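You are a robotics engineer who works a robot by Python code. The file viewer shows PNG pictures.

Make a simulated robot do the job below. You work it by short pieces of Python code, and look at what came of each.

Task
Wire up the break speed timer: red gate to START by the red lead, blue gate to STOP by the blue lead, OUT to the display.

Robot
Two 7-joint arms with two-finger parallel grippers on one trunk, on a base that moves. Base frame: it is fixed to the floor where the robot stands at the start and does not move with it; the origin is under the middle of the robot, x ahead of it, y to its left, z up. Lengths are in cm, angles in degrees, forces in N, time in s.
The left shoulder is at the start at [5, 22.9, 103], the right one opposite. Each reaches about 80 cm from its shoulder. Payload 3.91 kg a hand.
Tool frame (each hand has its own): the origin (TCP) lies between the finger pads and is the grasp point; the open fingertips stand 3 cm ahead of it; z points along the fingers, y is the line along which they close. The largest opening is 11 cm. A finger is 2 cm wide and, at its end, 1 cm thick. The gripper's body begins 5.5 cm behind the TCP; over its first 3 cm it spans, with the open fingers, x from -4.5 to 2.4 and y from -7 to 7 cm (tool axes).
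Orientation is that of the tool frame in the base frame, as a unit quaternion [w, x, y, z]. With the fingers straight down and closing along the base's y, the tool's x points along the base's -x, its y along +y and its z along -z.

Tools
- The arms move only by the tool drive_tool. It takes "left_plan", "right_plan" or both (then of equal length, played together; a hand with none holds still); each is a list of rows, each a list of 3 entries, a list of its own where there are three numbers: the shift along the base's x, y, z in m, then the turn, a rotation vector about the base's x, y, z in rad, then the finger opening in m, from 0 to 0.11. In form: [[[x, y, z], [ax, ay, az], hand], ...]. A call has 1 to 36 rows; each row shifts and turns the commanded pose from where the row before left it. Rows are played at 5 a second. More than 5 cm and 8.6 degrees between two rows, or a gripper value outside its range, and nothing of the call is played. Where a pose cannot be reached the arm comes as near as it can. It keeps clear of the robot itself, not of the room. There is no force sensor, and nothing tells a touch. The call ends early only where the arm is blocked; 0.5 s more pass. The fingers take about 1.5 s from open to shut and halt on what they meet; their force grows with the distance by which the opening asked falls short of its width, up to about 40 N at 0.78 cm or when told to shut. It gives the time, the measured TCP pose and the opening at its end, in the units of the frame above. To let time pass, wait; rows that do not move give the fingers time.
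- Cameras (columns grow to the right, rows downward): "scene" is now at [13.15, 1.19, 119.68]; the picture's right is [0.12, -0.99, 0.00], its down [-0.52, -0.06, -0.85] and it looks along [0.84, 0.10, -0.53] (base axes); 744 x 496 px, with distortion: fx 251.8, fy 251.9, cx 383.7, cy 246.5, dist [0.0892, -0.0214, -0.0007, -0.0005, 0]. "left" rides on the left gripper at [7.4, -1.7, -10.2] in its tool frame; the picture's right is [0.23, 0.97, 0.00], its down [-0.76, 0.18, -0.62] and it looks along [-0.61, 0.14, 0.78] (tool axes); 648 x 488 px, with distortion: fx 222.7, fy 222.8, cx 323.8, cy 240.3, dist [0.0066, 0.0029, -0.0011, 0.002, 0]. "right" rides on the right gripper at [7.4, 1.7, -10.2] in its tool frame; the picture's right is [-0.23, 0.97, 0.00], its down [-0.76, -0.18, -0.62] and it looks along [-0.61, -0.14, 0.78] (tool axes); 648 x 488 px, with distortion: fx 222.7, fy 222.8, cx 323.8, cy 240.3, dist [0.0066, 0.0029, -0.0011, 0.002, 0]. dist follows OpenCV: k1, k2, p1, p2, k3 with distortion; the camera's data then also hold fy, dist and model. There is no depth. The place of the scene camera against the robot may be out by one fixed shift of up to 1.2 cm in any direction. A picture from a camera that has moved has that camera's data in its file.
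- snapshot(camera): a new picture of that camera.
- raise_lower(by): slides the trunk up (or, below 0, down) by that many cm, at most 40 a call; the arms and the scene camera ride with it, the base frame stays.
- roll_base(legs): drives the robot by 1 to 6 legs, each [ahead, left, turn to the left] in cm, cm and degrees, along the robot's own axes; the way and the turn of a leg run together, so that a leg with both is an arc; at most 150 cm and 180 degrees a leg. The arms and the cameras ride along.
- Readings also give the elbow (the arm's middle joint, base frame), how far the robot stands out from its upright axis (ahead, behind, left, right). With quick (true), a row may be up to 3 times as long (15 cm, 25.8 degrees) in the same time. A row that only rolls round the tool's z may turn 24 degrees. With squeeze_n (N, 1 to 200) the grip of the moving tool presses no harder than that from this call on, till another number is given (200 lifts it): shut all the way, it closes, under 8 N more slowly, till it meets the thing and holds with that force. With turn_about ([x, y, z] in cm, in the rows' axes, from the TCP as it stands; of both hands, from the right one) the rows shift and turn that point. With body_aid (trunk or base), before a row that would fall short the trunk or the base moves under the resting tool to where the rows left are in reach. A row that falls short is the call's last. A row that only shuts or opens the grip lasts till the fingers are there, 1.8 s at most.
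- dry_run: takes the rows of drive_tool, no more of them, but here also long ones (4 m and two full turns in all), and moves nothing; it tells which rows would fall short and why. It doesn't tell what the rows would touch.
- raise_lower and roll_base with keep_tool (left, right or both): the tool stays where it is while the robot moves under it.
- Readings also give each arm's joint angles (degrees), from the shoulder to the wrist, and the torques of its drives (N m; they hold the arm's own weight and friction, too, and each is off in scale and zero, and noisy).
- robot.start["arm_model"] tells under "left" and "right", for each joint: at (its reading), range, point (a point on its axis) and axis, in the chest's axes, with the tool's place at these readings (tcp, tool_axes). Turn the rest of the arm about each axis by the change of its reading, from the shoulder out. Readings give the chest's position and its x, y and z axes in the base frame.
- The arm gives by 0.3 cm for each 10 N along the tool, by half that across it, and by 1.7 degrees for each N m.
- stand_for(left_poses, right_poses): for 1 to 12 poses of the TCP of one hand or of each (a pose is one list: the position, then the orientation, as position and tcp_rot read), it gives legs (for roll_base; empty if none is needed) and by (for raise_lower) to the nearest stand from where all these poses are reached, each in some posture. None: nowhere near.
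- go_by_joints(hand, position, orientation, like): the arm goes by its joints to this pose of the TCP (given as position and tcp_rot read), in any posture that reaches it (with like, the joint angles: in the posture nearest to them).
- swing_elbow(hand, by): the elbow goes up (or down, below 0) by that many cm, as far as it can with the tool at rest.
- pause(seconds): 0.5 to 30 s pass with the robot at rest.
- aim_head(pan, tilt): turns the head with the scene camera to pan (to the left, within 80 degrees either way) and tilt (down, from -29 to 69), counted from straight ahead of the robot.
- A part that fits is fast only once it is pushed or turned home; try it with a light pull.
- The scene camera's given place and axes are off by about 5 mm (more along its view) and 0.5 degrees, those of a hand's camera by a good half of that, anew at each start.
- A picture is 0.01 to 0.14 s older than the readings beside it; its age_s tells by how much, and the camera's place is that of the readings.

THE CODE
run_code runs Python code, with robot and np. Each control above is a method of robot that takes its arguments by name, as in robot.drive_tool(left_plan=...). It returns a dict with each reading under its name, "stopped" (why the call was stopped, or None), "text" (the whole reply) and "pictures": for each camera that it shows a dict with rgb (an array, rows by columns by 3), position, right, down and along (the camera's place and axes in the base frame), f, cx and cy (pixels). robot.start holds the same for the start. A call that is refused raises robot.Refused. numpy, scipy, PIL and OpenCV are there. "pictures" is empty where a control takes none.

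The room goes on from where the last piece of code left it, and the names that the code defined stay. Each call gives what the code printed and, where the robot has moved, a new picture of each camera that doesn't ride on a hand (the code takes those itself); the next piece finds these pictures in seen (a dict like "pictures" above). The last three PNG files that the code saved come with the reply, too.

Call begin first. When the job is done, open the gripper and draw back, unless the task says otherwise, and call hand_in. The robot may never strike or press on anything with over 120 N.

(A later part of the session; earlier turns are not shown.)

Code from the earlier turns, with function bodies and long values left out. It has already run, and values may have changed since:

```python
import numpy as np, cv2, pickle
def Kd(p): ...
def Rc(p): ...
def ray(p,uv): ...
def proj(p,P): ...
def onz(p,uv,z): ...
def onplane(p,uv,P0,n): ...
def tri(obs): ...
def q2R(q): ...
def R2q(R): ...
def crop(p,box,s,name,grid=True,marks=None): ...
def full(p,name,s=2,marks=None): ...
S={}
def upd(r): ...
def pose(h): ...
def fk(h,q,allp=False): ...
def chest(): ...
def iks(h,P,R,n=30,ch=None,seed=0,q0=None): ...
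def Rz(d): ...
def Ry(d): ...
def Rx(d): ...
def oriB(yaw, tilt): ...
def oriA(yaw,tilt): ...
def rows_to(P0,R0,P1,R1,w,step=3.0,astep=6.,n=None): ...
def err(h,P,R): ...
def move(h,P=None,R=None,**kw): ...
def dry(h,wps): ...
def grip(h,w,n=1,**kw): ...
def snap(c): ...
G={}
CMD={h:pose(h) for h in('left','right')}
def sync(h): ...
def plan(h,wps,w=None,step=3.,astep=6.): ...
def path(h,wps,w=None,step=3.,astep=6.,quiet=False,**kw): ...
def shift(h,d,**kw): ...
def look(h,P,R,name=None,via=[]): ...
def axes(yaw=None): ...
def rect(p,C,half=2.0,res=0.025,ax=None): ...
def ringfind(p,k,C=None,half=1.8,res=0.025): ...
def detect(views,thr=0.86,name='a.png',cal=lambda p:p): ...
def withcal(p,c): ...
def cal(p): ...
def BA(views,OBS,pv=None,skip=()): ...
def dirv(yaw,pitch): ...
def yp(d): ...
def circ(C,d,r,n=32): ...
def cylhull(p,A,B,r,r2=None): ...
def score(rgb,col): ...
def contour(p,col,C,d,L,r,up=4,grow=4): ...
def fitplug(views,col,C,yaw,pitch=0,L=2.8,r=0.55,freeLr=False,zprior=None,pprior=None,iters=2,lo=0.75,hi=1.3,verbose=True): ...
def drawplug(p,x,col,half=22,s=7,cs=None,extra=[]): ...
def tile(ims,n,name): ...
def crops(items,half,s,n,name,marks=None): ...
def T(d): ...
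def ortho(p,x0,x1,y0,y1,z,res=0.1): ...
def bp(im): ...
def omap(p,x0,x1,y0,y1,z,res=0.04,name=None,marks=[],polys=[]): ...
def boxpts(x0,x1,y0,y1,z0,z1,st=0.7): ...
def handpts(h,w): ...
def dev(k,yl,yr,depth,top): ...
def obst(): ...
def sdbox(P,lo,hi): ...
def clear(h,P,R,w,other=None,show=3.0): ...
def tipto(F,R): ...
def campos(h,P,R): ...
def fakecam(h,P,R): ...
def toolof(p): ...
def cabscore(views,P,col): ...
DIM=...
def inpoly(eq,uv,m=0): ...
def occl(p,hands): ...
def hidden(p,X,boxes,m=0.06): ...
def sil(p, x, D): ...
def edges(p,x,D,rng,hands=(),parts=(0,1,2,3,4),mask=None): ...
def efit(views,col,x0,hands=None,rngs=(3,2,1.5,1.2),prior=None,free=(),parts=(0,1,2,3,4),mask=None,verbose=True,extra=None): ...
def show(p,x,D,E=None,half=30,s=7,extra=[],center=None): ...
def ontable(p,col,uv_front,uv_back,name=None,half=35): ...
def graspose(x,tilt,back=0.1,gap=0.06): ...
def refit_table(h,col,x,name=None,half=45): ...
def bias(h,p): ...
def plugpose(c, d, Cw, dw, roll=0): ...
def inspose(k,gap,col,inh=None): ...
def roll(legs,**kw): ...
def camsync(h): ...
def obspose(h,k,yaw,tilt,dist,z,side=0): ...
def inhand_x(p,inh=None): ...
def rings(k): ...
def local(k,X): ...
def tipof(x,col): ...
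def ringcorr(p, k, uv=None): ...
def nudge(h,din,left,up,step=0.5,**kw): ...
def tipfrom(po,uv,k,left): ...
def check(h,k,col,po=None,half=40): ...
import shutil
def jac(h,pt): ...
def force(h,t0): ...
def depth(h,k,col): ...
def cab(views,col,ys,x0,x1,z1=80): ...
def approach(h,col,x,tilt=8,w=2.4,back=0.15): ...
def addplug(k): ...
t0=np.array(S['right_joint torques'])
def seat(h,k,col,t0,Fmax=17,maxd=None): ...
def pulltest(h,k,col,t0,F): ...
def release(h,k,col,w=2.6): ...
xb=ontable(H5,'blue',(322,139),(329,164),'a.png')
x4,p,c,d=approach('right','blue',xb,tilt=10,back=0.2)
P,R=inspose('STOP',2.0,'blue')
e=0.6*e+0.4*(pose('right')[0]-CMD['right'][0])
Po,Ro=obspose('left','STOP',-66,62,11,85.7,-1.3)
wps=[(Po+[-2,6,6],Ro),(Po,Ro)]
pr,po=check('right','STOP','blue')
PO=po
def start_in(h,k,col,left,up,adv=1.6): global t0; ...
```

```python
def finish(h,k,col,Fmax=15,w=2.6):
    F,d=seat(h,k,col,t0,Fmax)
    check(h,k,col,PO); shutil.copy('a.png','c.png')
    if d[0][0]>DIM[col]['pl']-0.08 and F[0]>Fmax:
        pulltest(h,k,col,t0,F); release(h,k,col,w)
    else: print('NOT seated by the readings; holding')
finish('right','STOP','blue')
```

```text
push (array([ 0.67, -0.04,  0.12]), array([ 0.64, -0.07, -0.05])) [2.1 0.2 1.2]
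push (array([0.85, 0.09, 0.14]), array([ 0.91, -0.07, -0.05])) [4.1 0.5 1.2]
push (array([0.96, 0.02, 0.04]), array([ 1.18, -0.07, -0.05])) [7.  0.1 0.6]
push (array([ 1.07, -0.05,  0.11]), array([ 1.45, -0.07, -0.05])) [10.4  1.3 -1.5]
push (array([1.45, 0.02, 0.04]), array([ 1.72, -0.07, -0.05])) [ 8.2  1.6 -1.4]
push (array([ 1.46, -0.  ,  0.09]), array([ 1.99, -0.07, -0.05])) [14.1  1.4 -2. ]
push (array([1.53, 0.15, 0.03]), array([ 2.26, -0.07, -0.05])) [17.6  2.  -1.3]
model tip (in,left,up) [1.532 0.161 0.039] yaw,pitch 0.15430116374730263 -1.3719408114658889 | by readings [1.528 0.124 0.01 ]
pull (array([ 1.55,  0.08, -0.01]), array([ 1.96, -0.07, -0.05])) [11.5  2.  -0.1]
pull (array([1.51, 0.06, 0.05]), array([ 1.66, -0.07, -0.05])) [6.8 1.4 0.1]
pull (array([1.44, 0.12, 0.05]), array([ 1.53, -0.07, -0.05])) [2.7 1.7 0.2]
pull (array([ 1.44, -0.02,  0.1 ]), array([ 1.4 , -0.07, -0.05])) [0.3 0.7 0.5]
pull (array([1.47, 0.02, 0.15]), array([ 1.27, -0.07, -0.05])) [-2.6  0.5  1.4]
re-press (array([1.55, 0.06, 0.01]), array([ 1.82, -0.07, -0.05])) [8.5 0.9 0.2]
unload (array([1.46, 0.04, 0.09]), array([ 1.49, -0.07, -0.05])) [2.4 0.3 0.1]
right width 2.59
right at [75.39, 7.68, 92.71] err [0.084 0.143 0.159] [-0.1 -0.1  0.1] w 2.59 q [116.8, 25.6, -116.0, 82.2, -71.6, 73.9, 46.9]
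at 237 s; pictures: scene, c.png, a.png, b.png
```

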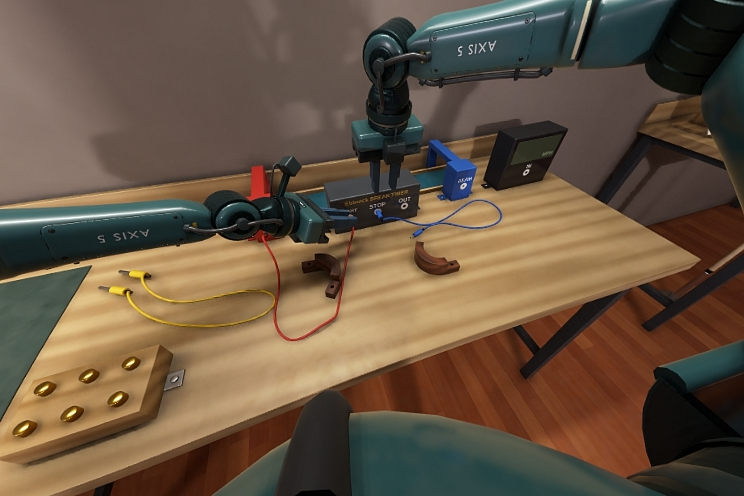

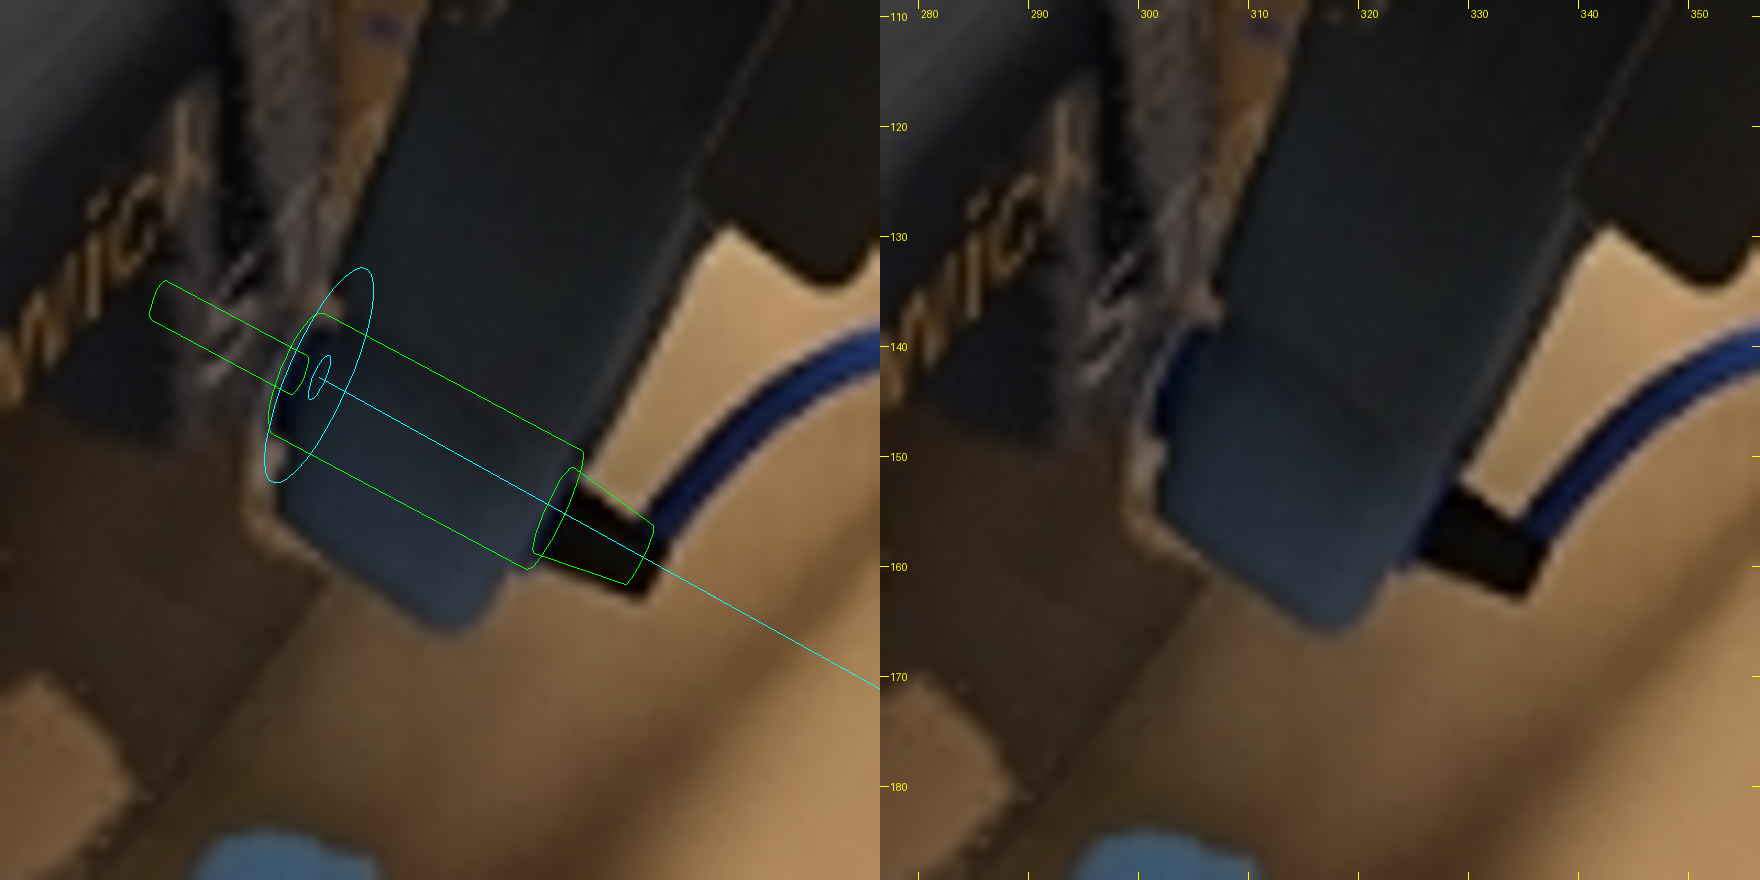

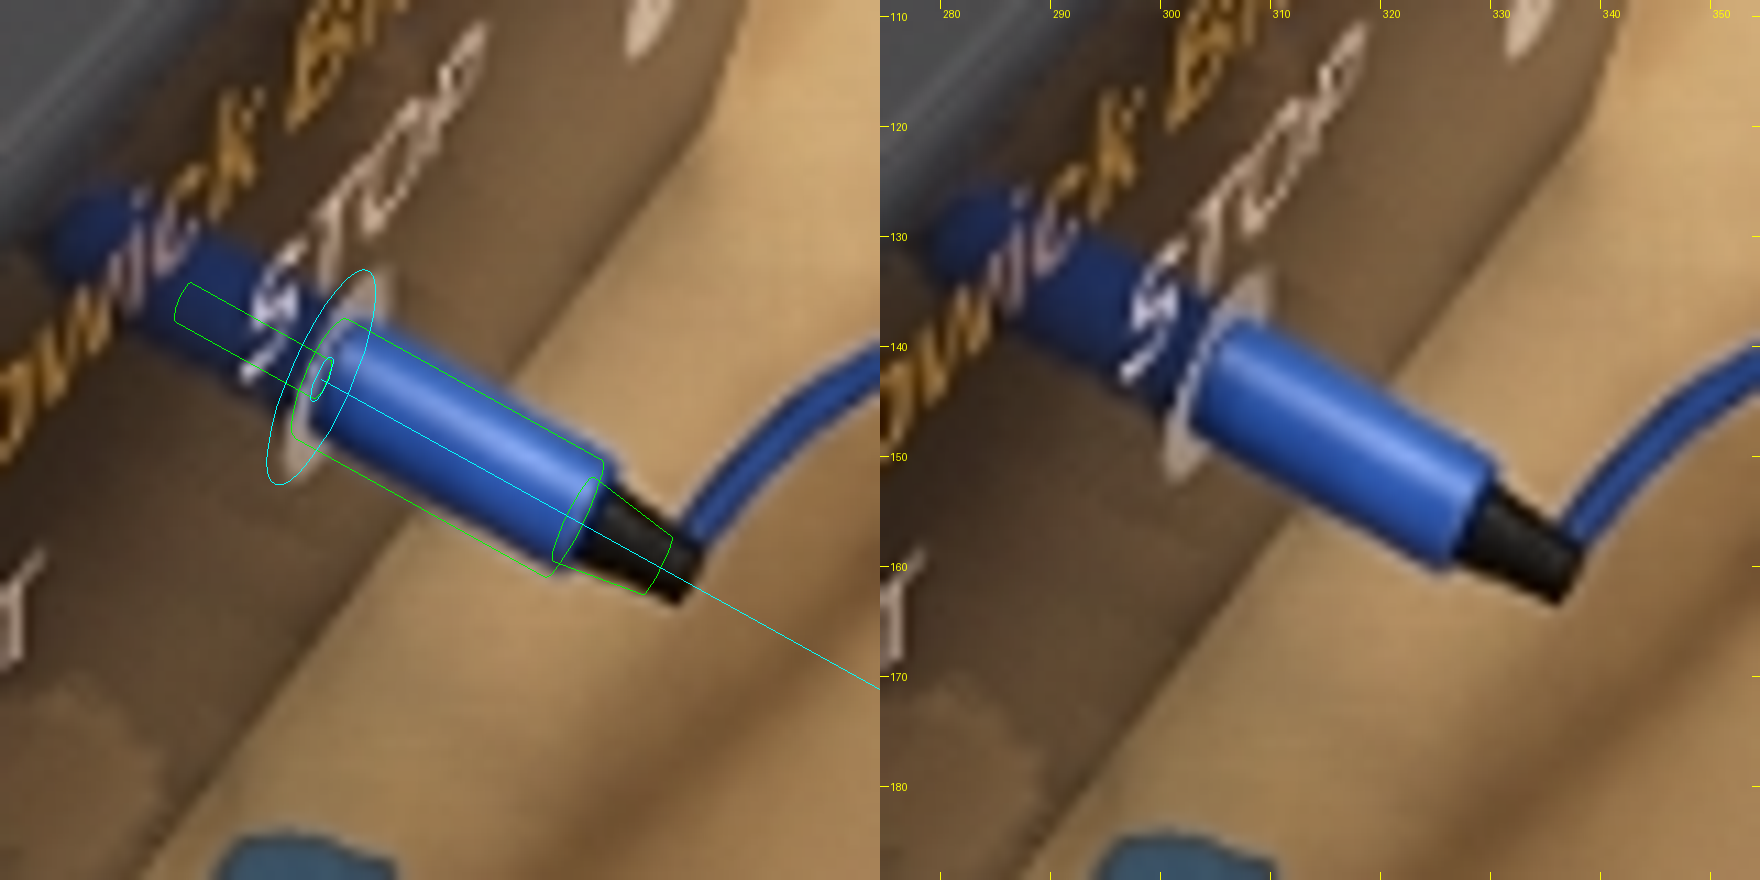

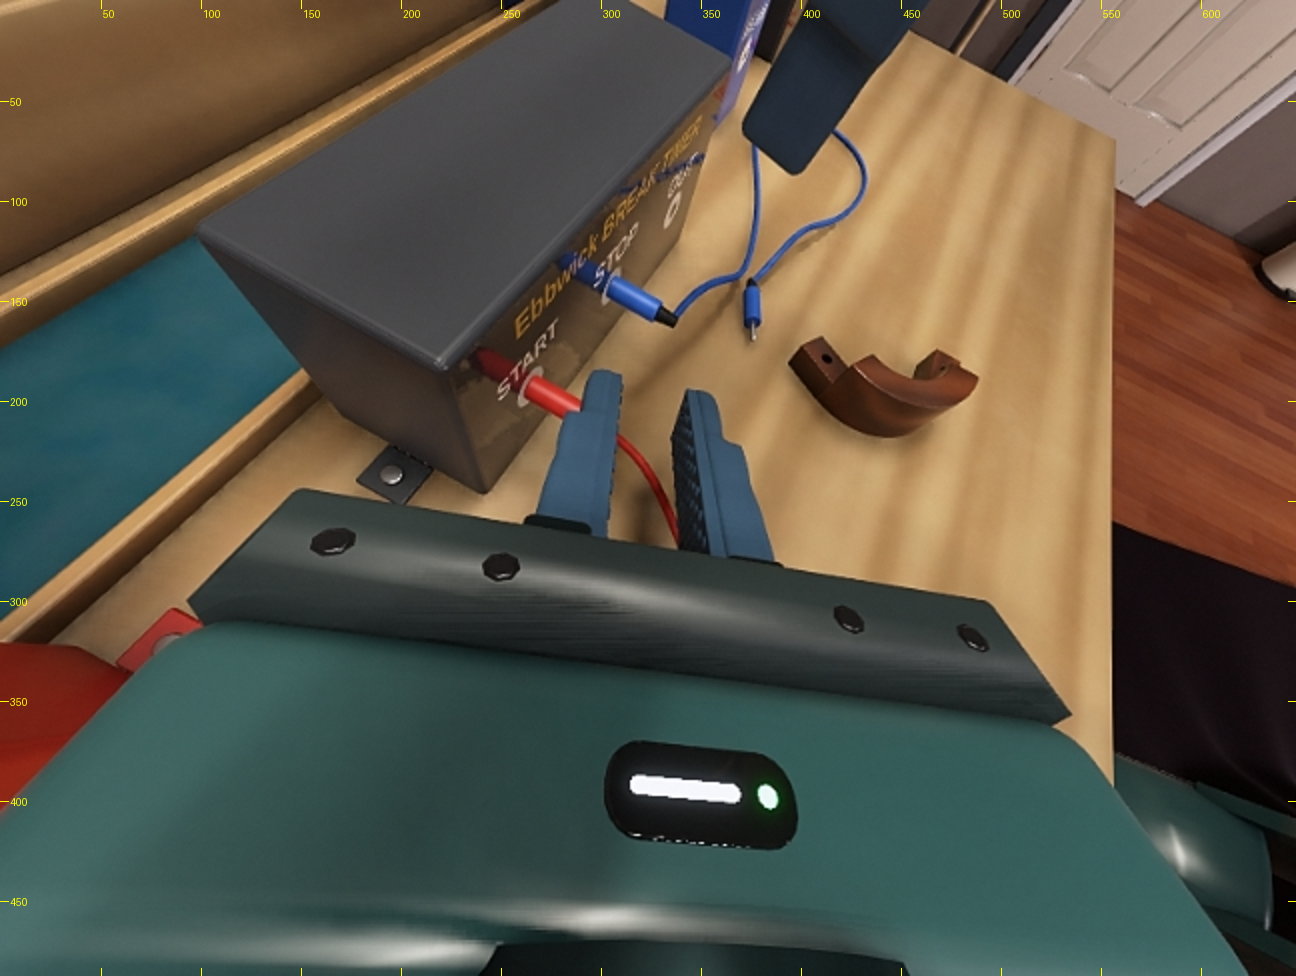

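```python
path('left',[((72,22,93),None),((68,40,97),oriB(-55,52))])
path('right',[((72,12,93),oriB(60,15))])
roll([[0,-17,0]])
upd(robot.aim_head(pan=-8,tilt=45))
p1=cal(snap('right'))
path('right',[((73,-3,89),oriB(105,15))])
upd(robot.pause(seconds=0.5))
p=cal(snap('right')); full(p,'a.png'); H6=p
omap(p,62,86,-14,18,76.6,0.03,'b.png');
cab([p1,p,cal(snap('left'))],'blue',[6,4,2,0,-2,-4,-6],75.3,80,82.5)
```

```text
left at [68.25, 40.05, 96.97] err [ 0.25  0.05 -0.03] [-0.2 -0.1  0.1] w 1.99 q [109.3, 70.0, -102.4, 115.9, -70.4, 41.0, -14.3]
right at [72.1, 12.12, 93.13] err [0.1  0.12 0.13] [ 0.   0.2 -0.1] w 2.59 q [112.2, 29.8, -106.5, 88.7, -69.2, 70.7, -5.1]
base [20.17, 4.18, -0.2] chest [20.13, 4.23, 103.03]
right at [73.07, -2.94, 89.04] err [0.07 0.06 0.04] [-0.   0.1 -0.2] w 2.59 q [101.2, 23.4, -100.0, 75.1, -66.1, 79.0, -56.1]
blue [77.    6.   81.05] 1.42
blue [76.6   4.   80.65] 1.47
blue [76.3  2.  79.6] 1.38
blue [76.2   0.   78.55] 1.3
blue [76.3 -2.  77.6] 1.1
blue [76.55 -4.   77.05] 1.11
blue [77.05 -6.   76.55] 0.52
at 249 s; pictures: scene, a.png, b.png
```

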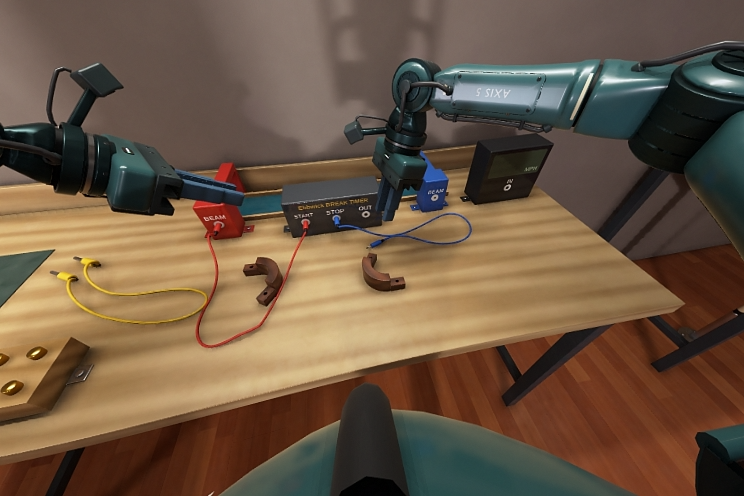

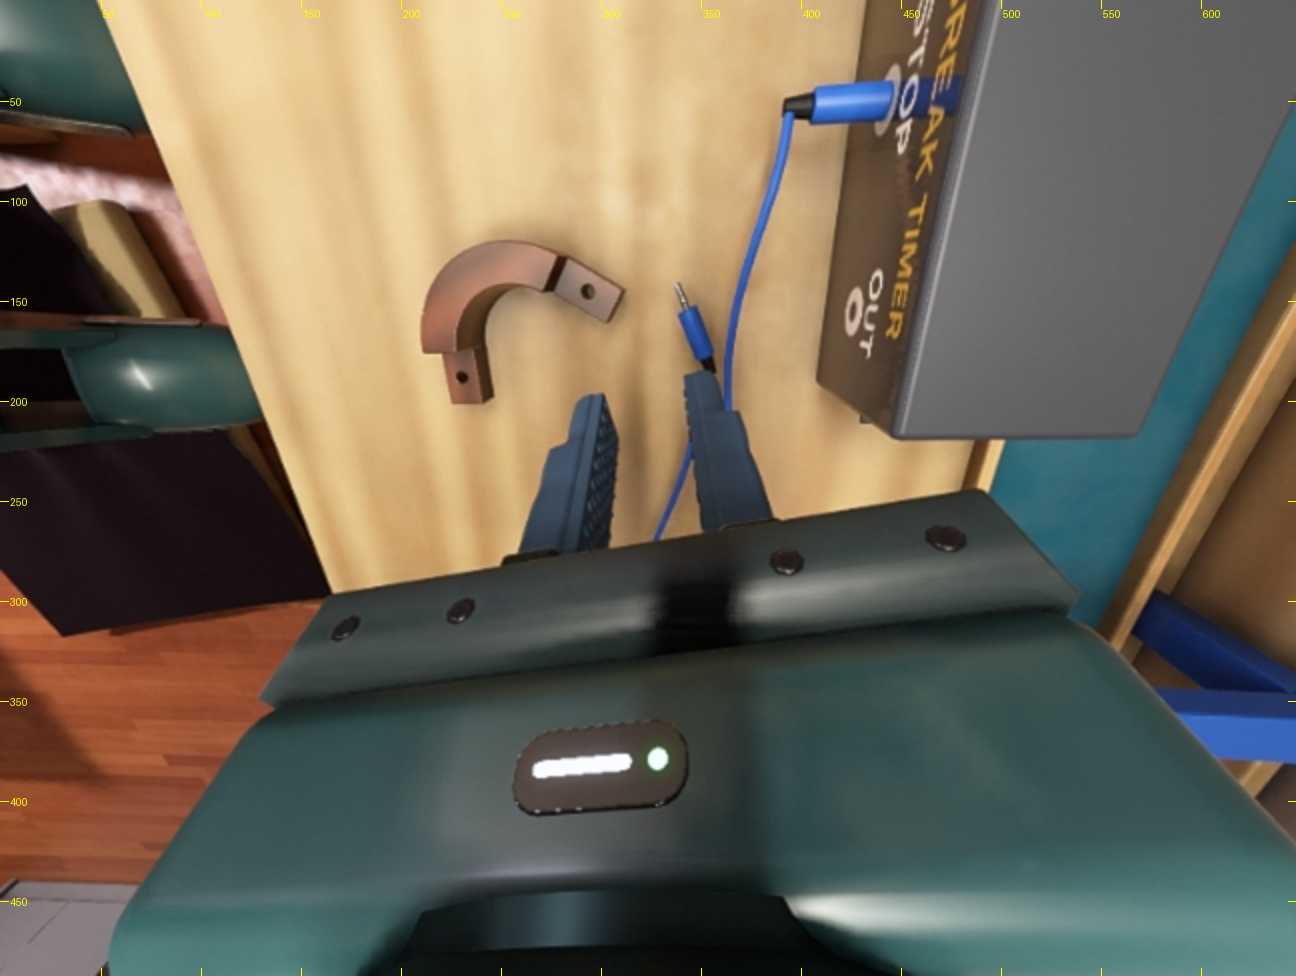

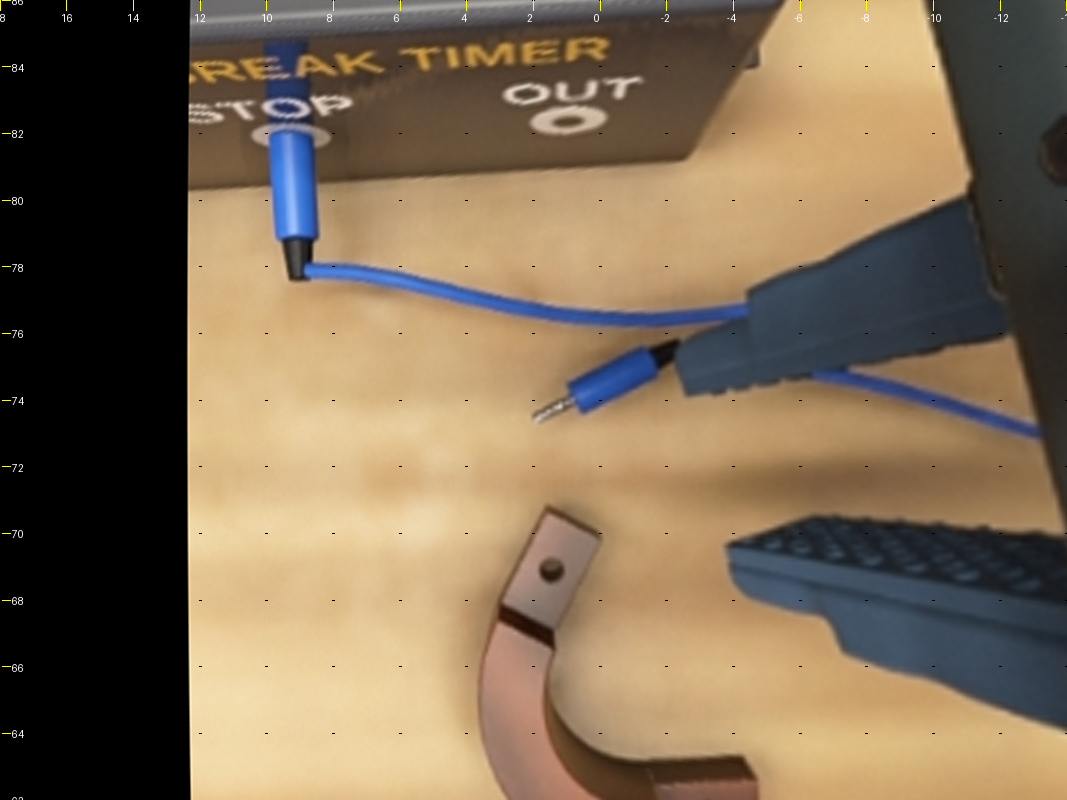

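```python
path('right',[((72,-10,88),oriB(80,15))]); p2=cal(snap('right')); full(p2,'a.png')
cab([p1,p2,cal(snap('left'))],'blue',[-5,-6,-7,-8,-9,-10,-11],72.5,76.1,79.5)
```

```text
right at [72.05, -9.91, 88.13] err [0.05 0.09 0.13] [ 0.1 -0.1 -0.2] w 2.59 q [104.5, 37.1, -105.1, 88.4, -70.1, 71.4, -32.7]
blue [74.85 -5.   78.35] 1.07
blue [74.7  -6.   78.25] 1.04
blue [74.55 -7.   78.15] 1.11
blue [74.35 -8.   78.05] 1.1
blue [74.1 -9.  77.8] 0.93
blue [ 73.85 -10.    77.35] 0.67
blue [ 73.55 -11.    77.15] 0.53
at 250 s; pictures: scene, a.png
```

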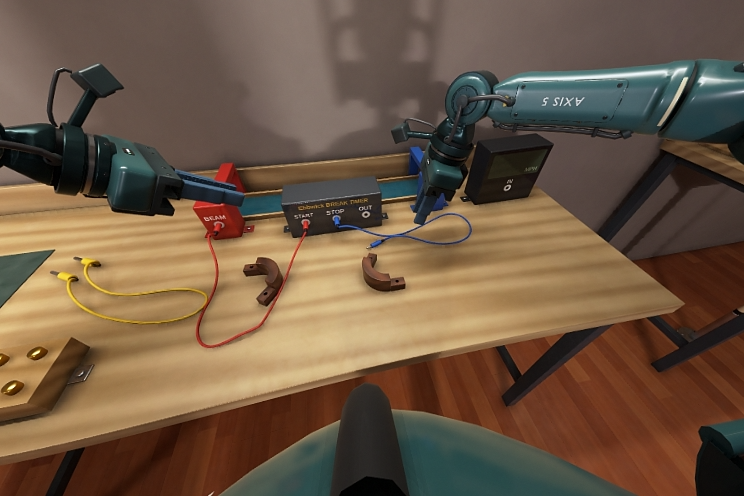

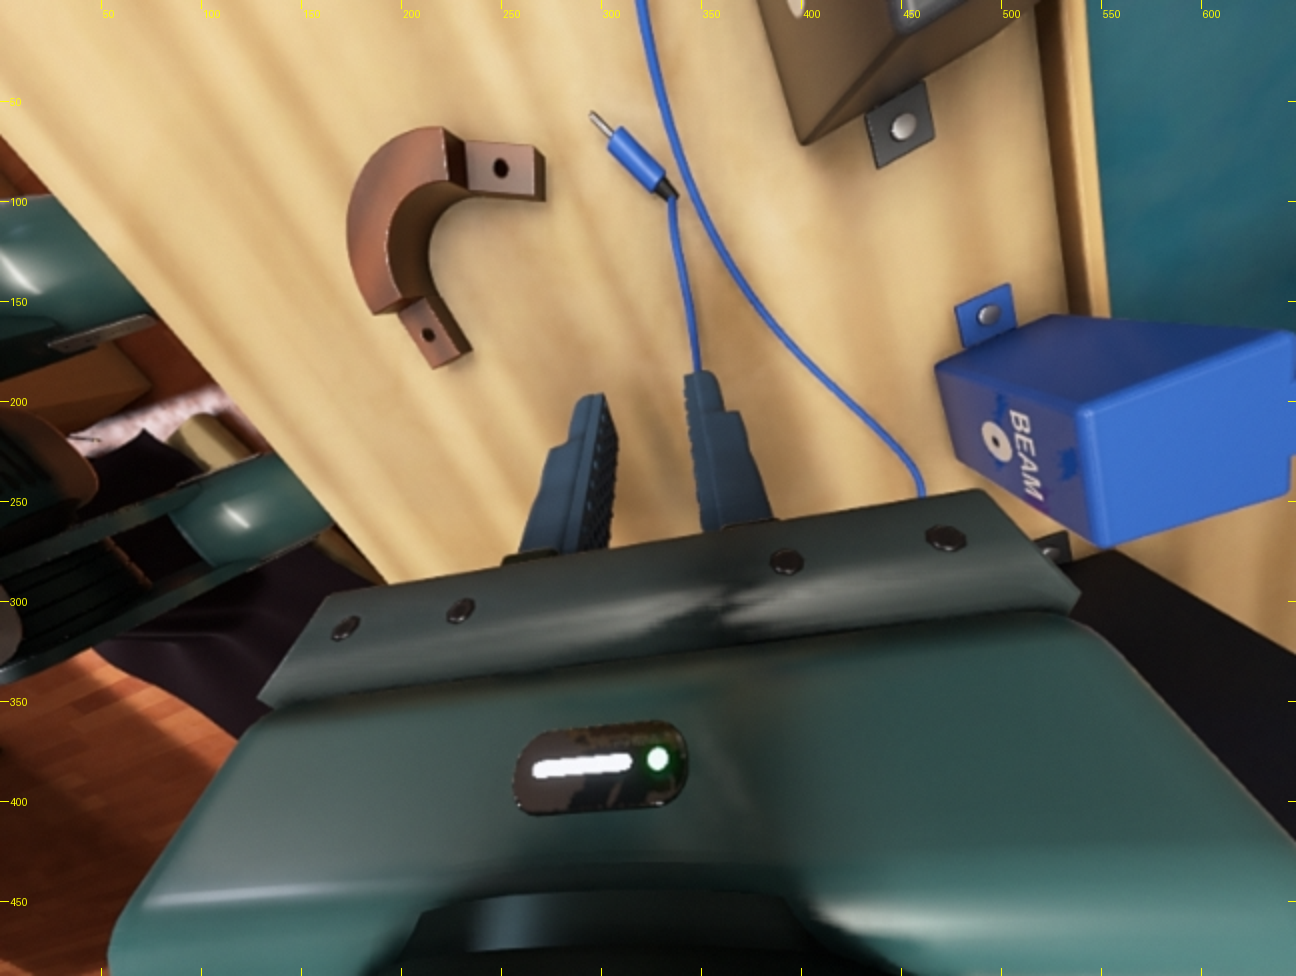

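```python
R=oriB(80,8); F=np.array([74.4,-7.5,77.0]); print(clear('right',tipto(F,R),R,2.0))
path('right',[(tipto(F+[0,0,4],R),R)],w=2.0,step=2); path('right',[(tipto(F,R),R)],step=1)
grip('right',0.1)
p=cal(snap('right')); crop(p,(200,40,460,270),4,'a.png')
if S['right_width']>0.2:
    path('right',[(tipto(F+[-0.5,-2,0.5],R),R),(tipto((71,-17.5,77.5),R),R),(tipto((71,-17.5,77.0),R),R)],step=1)
    grip('right',2.2); shift('right',(0,4,8),step=1.5)
    upd(robot.pause(seconds=0.5)); p=cal(snap('right')); full(p,'b.png'); H7=p
```

```text
[(0.8, 'tips', 'table'), (1.34, 'fing', 'C2'), (1.93, 'tips', 'C2'), (2.58, 'fing', 'table')]
right at [74.31, -7.66, 83.87] err [-0.017  0.251 -0.101] [-0.1  0.1 -0.1] w 1.95 q [100.9, 27.0, -107.9, 78.6, -73.3, 72.9, -32.3]
right at [74.35, -7.82, 79.98] err [0.023 0.091 0.009] [-0.1  0.1 -0.1] w 1.95 q [96.9, 26.6, -109.1, 78.0, -75.8, 69.1, -32.3]
right width 0.27
right at [70.87, -17.85, 80.16] err [-0.057  0.061  0.189] [-0.1  0.1 -0.1] w 0.33 q [100.0, 44.1, -111.8, 90.4, -77.6, 69.0, -37.7]
right width 2.21
right at [71.18, -13.74, 88.06] err [0.253 0.171 0.089] [-0.1  0.1 -0.1] w 2.21 q [107.5, 39.4, -108.1, 90.1, -72.0, 76.8, -33.1]
at 260 s; pictures: scene, a.png, b.png
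```

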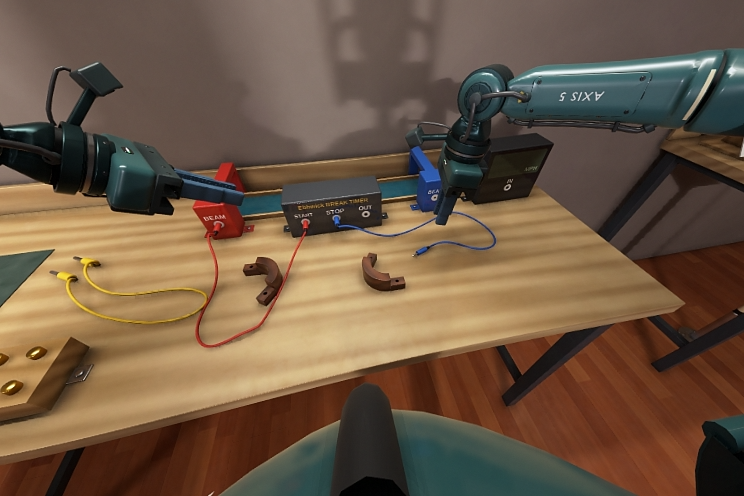

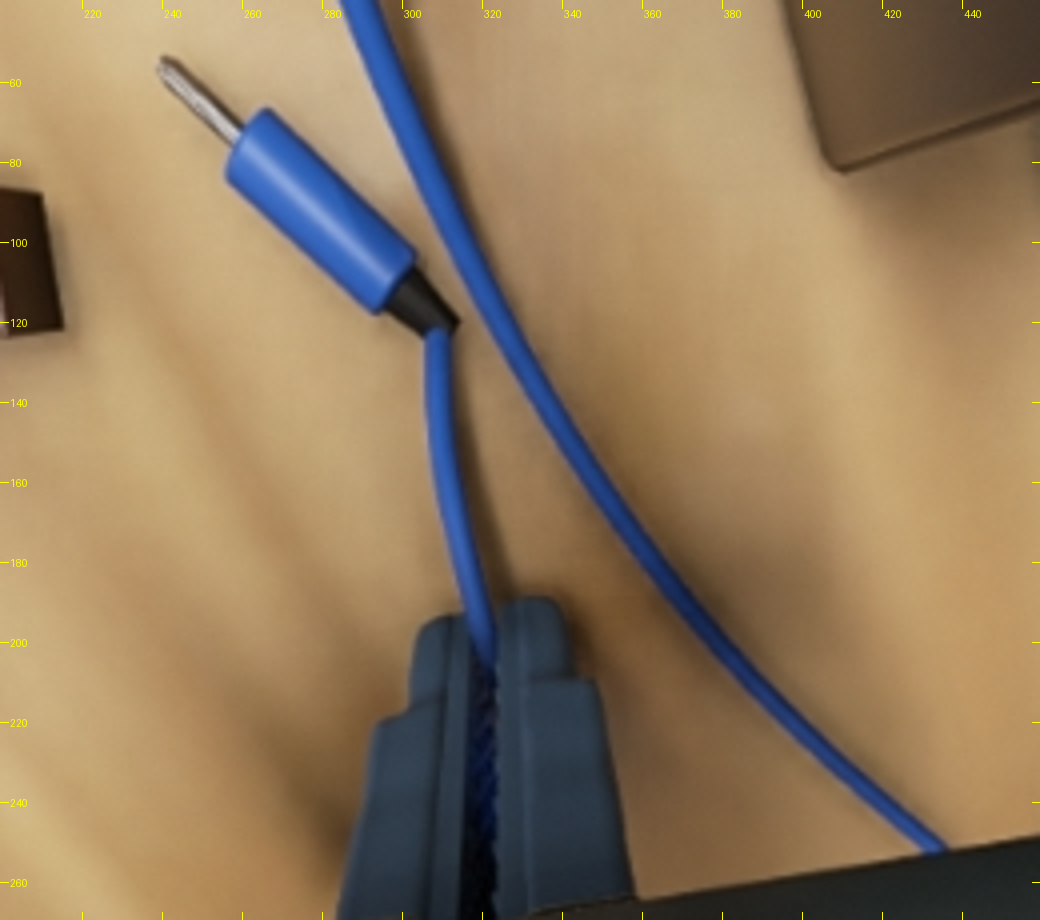

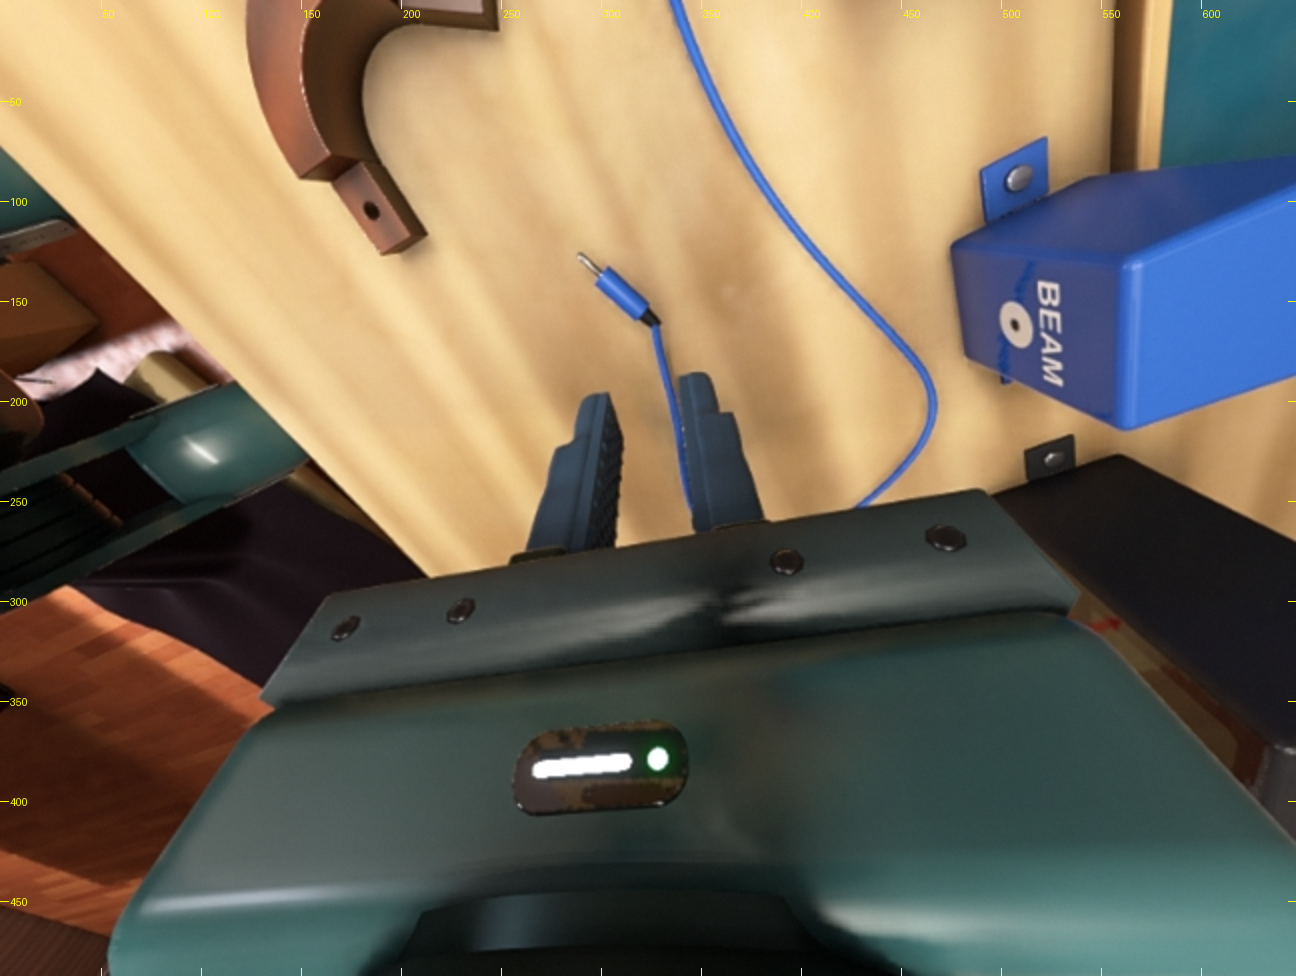

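```python
xb=ontable(H7,'blue',(301,137),(321,156),'a.png')
camsync('right')
x4,p,c,d=approach('right','blue',xb,tilt=9,back=0.2)
```

```text
blue n [48] x [ 70.493 -10.445  76.6   116.267  -0.001] sd [0.008 0.01  0.003 0.4   0.1  ] med 0.1
clear [(0.0, 'tips', 'table'), (1.78, 'fing', 'table')]
right at [70.81, -11.1, 81.34] err [ 0.02  -0.055 -0.039] [-0.   0.1 -0.1] w 2.38 q [98.1, 34.2, -107.2, 85.6, -73.6, 74.7, -69.1]
blue n [41] x [ 70.376 -10.443  76.6   116.328   0.   ] sd [0.007 0.009 0.003 0.439 0.1  ] med 0.12
right cam-implied minus commanded [-0.232 -0.02  -0.025] [ 0.08  0.06 -0.01]
blue n [43] x [ 70.504 -10.622  76.6   115.773   0.004] sd [0.007 0.01  0.003 0.344 0.1  ] med 0.12
right cam-implied minus commanded [-0.114 -0.238 -0.087] [ 0.1   0.07 -0.04]
right at [71.02, -11.1, 79.29] err [ 0.111 -0.113  0.049] [ 0.  -0.1 -0. ] w 2.38 q [95.9, 33.7, -107.8, 84.7, -75.0, 72.6, -68.9]
blue n [43] x [ 70.535 -10.52   76.6   116.528   0.002] sd [0.006 0.009 0.003 0.357 0.1  ] med 0.12
right cam-implied minus commanded [-0.061 -0.029  0.054] [ 0.11 -0.1   0.05]
plug in tool [ 0.151 -0.072  2.753] [ 0.987 -0.012  0.157]
at 263 s; pictures: scene, a.png, b.png
```

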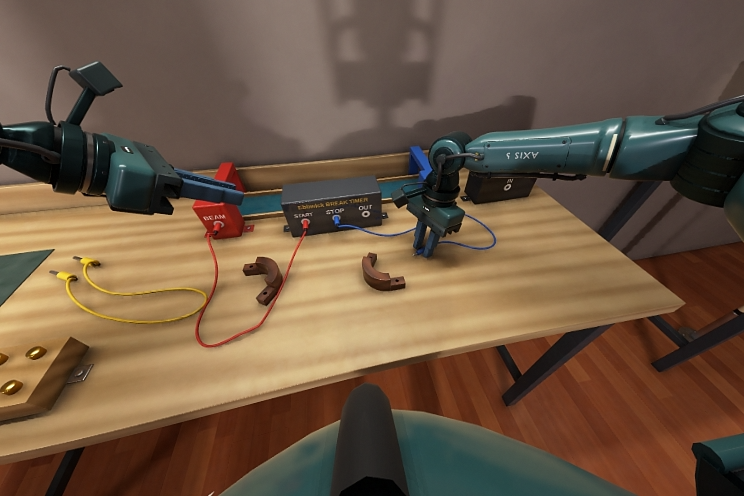

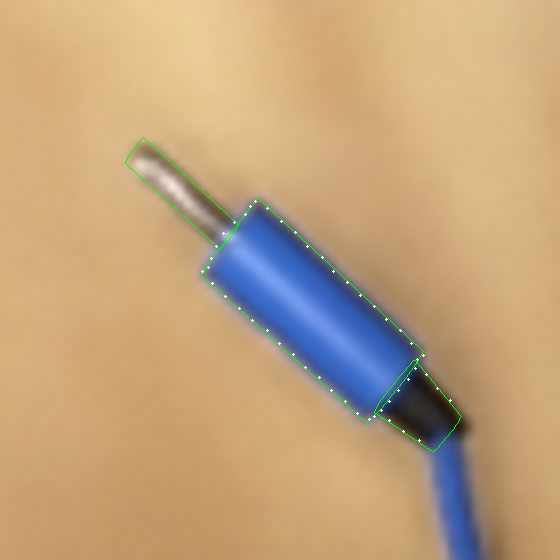

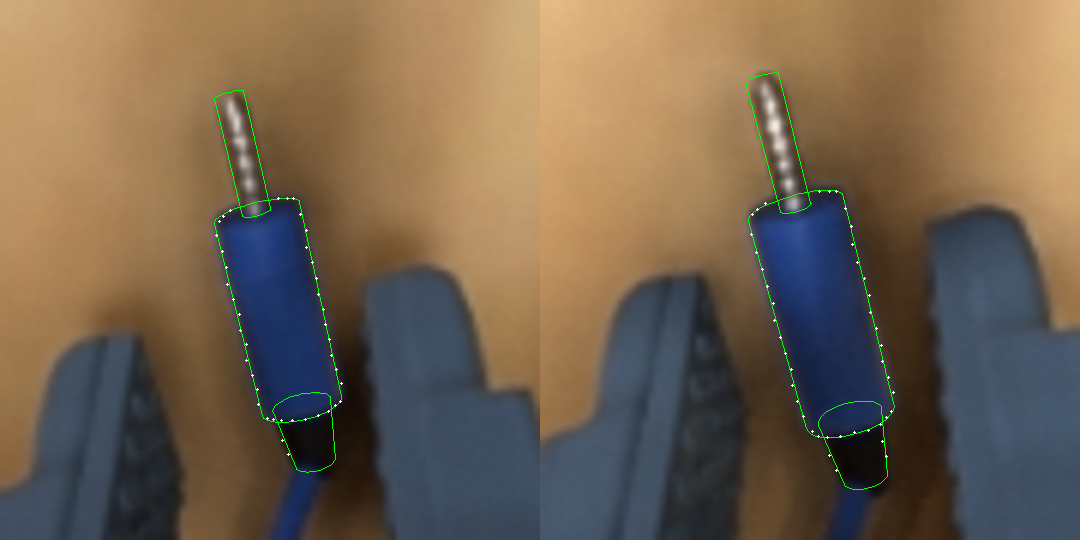

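```python
shift('right',(0,0,-0.08))
x5,p,_=refit_table('right','blue',x4); Pt,Rt=toolof(p); c2=Rt.T@(x5[:3]-Pt); print(c2)
grip('right',0,squeeze_n=25)
INH={'c':np.array([(c[0]+c2[0])/2,0,(c[2]-0.08+c2[2])/2]),'d':np.array([d[0],0,d[2]])}
shift('right',(0,0,6),step=1)
P,R=inspose('BG',2.0,'blue'); print(clear('right',P,R,1),clear('right',*inspose('BG',-1.4,'blue'),2.6))
wps=[((74,-15,87),oriB(50,9)),(P+[-1.5,0,2],R)]
dry('right',wps); path('right',wps,step=1.2,astep=5)
e=bias('right',cal(snap('right'))); e=0.6*e+0.4*(pose('right')[0]-CMD['right'][0])
path('right',[(P-e,R)],step=1,astep=4)
Po,Ro=obspose('left','BG',-62,62,11,84.5,-1.3)
print(Po,clear('left',Po,Ro,2,other=(*CMD['right'],1),show=5))
wps=[(Po+[-4,8,8],Ro),(Po,Ro)]
print([(o[0].round(0),round(o[1]),o[2].round(0)) for o in iks('left',Po,Ro,1,q0=np.array(S['left_joint angles']))])
dry('left',wps)
```

```text
right at [70.96, -11.15, 79.15] err [ 0.051 -0.163 -0.011] [ 0.  -0.1 -0. ] w 2.38 q [95.8, 33.7, -107.8, 84.7, -75.0, 72.5, -68.9]
blue n [43] x [ 70.685 -10.454  76.6   116.474   0.004] sd [0.007 0.01  0.003 0.356 0.1  ] med 0.19
[ 0.253 -0.054  2.536]
right width 0.95
right at [70.89, -11.06, 85.15] err [-0.019 -0.073 -0.011] [ 0.  -0.1 -0. ] w 0.95 q [101.7, 34.5, -105.8, 85.7, -71.2, 78.3, -68.3]
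[] [(0.43, 'tips', 'BG'), (0.71, 'fing', 'BG')]
every row is in reach
right at [78.3, -17.83, 85.06] err [ 0.014 -0.181 -0.04 ] [-0.  -0.1 -0.2] w 0.95 q [107.0, 33.2, -117.1, 76.8, -77.3, 69.3, 36.2]
right cam-implied minus commanded [-0.049 -0.004 -0.11 ] [-0.01  0.12 -0.1 ]
right at [79.8, -17.8, 83.01] err [-0.011 -0.226 -0.172] [-0.1 -0.1 -0.1] w 0.95 q [103.7, 30.8, -116.9, 71.5, -77.3, 68.0, 33.6]
[77.756 -8.293 84.5  ] [(0.6, 'body', 'timer'), (2.82, 'fing', 'timer'), (3.38, 'hand', 'otherhand'), (4.12, 'body', 'C2'), (4.26, 'body', 'plugSTOP'), (4.97, 'wrist', 'plugSTOP')]
[(array([  81.,   14.,  -95.,   78., -104.,   19.,    8.]), 37, array([55., 32., 98.]))]
every row is in reach
at 273 s; pictures: scene
```

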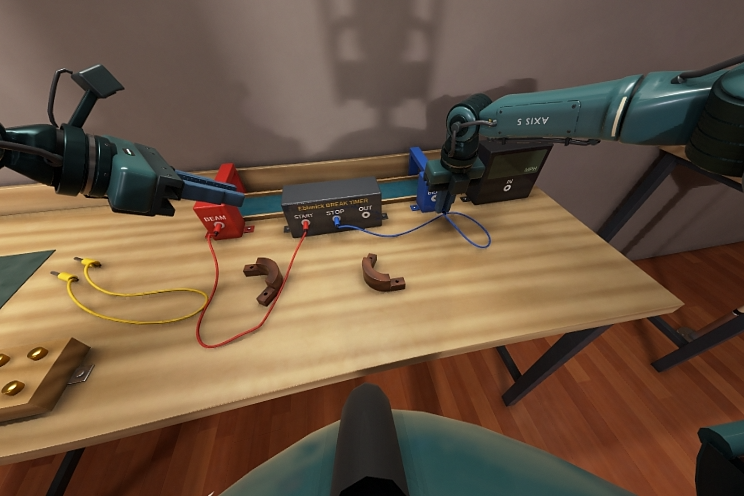

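```python
best=None
for yaw,tilt,dist,z,side in [(-55,60,11.5,85,-1.3),(-55,58,11.5,85.5,-2),(-58,56,11.5,86,-2),(-50,60,12,85,-1)]:
    Po,Ro=obspose('left','BG',yaw,tilt,dist,z,side); fc=fakecam('left',Po,Ro); cl=clear('left',Po,Ro,2,other=(*CMD['right'],1),show=5)
    print(Po,fc['position'],proj(fc,G['BG']),cl)
    if best is None and cl[0][0]>2: best=(Po,Ro)
Po,Ro=best
wps=[(Po+[-4,8,8],Ro),(Po,Ro)]
dry('left',wps); path('left',wps,step=2)
upd(robot.pause(seconds=0.5))
pr,po=check('right','BG','blue'); PO=po; full(po,'c.png')
```

```text
[76.407 -8.72  85.   ] [74.626 -3.399 96.498] [306.45  128.057] [(2.91, 'body', 'timer'), (2.93, 'hand', 'otherhand'), (4.49, 'fing', 'timer'), (4.92, 'body', 'C2')]
[75.834 -9.122 85.5  ] [74.285 -4.132 97.178] [299.308 125.577] [(2.52, 'hand', 'otherhand'), (3.65, 'body', 'timer')]
[76.278 -8.702 86.   ] [75.21  -3.986 97.845] [299.193 125.067] [(2.25, 'hand', 'otherhand'), (3.0, 'body', 'timer'), (4.5, 'fing', 'timer')]
[75.589 -8.845 85.   ] [73.351 -3.7   96.498] [310.925 124.549] [(3.04, 'hand', 'otherhand'), (4.32, 'body', 'timer'), (4.92, 'body', 'C2')]
every row is in reach
left at [76.37, -8.62, 84.93] err [-0.037  0.1   -0.07 ] [0.1 0.2 0.2] w 1.99 q [87.8, 12.6, -102.9, 83.4, -130.2, 22.5, 45.9]
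ring [307.487 128.071] score 0.9 pred [306.629 127.979]
model tip (in,left,up) [-2.067 -0.036  0.005] yaw,pitch 0.022228659082139668 0.10058534738030182 | by readings [-1.98  -0.163 -0.103]
at 278 s; pictures: scene, a.png, b.png, c.png
```

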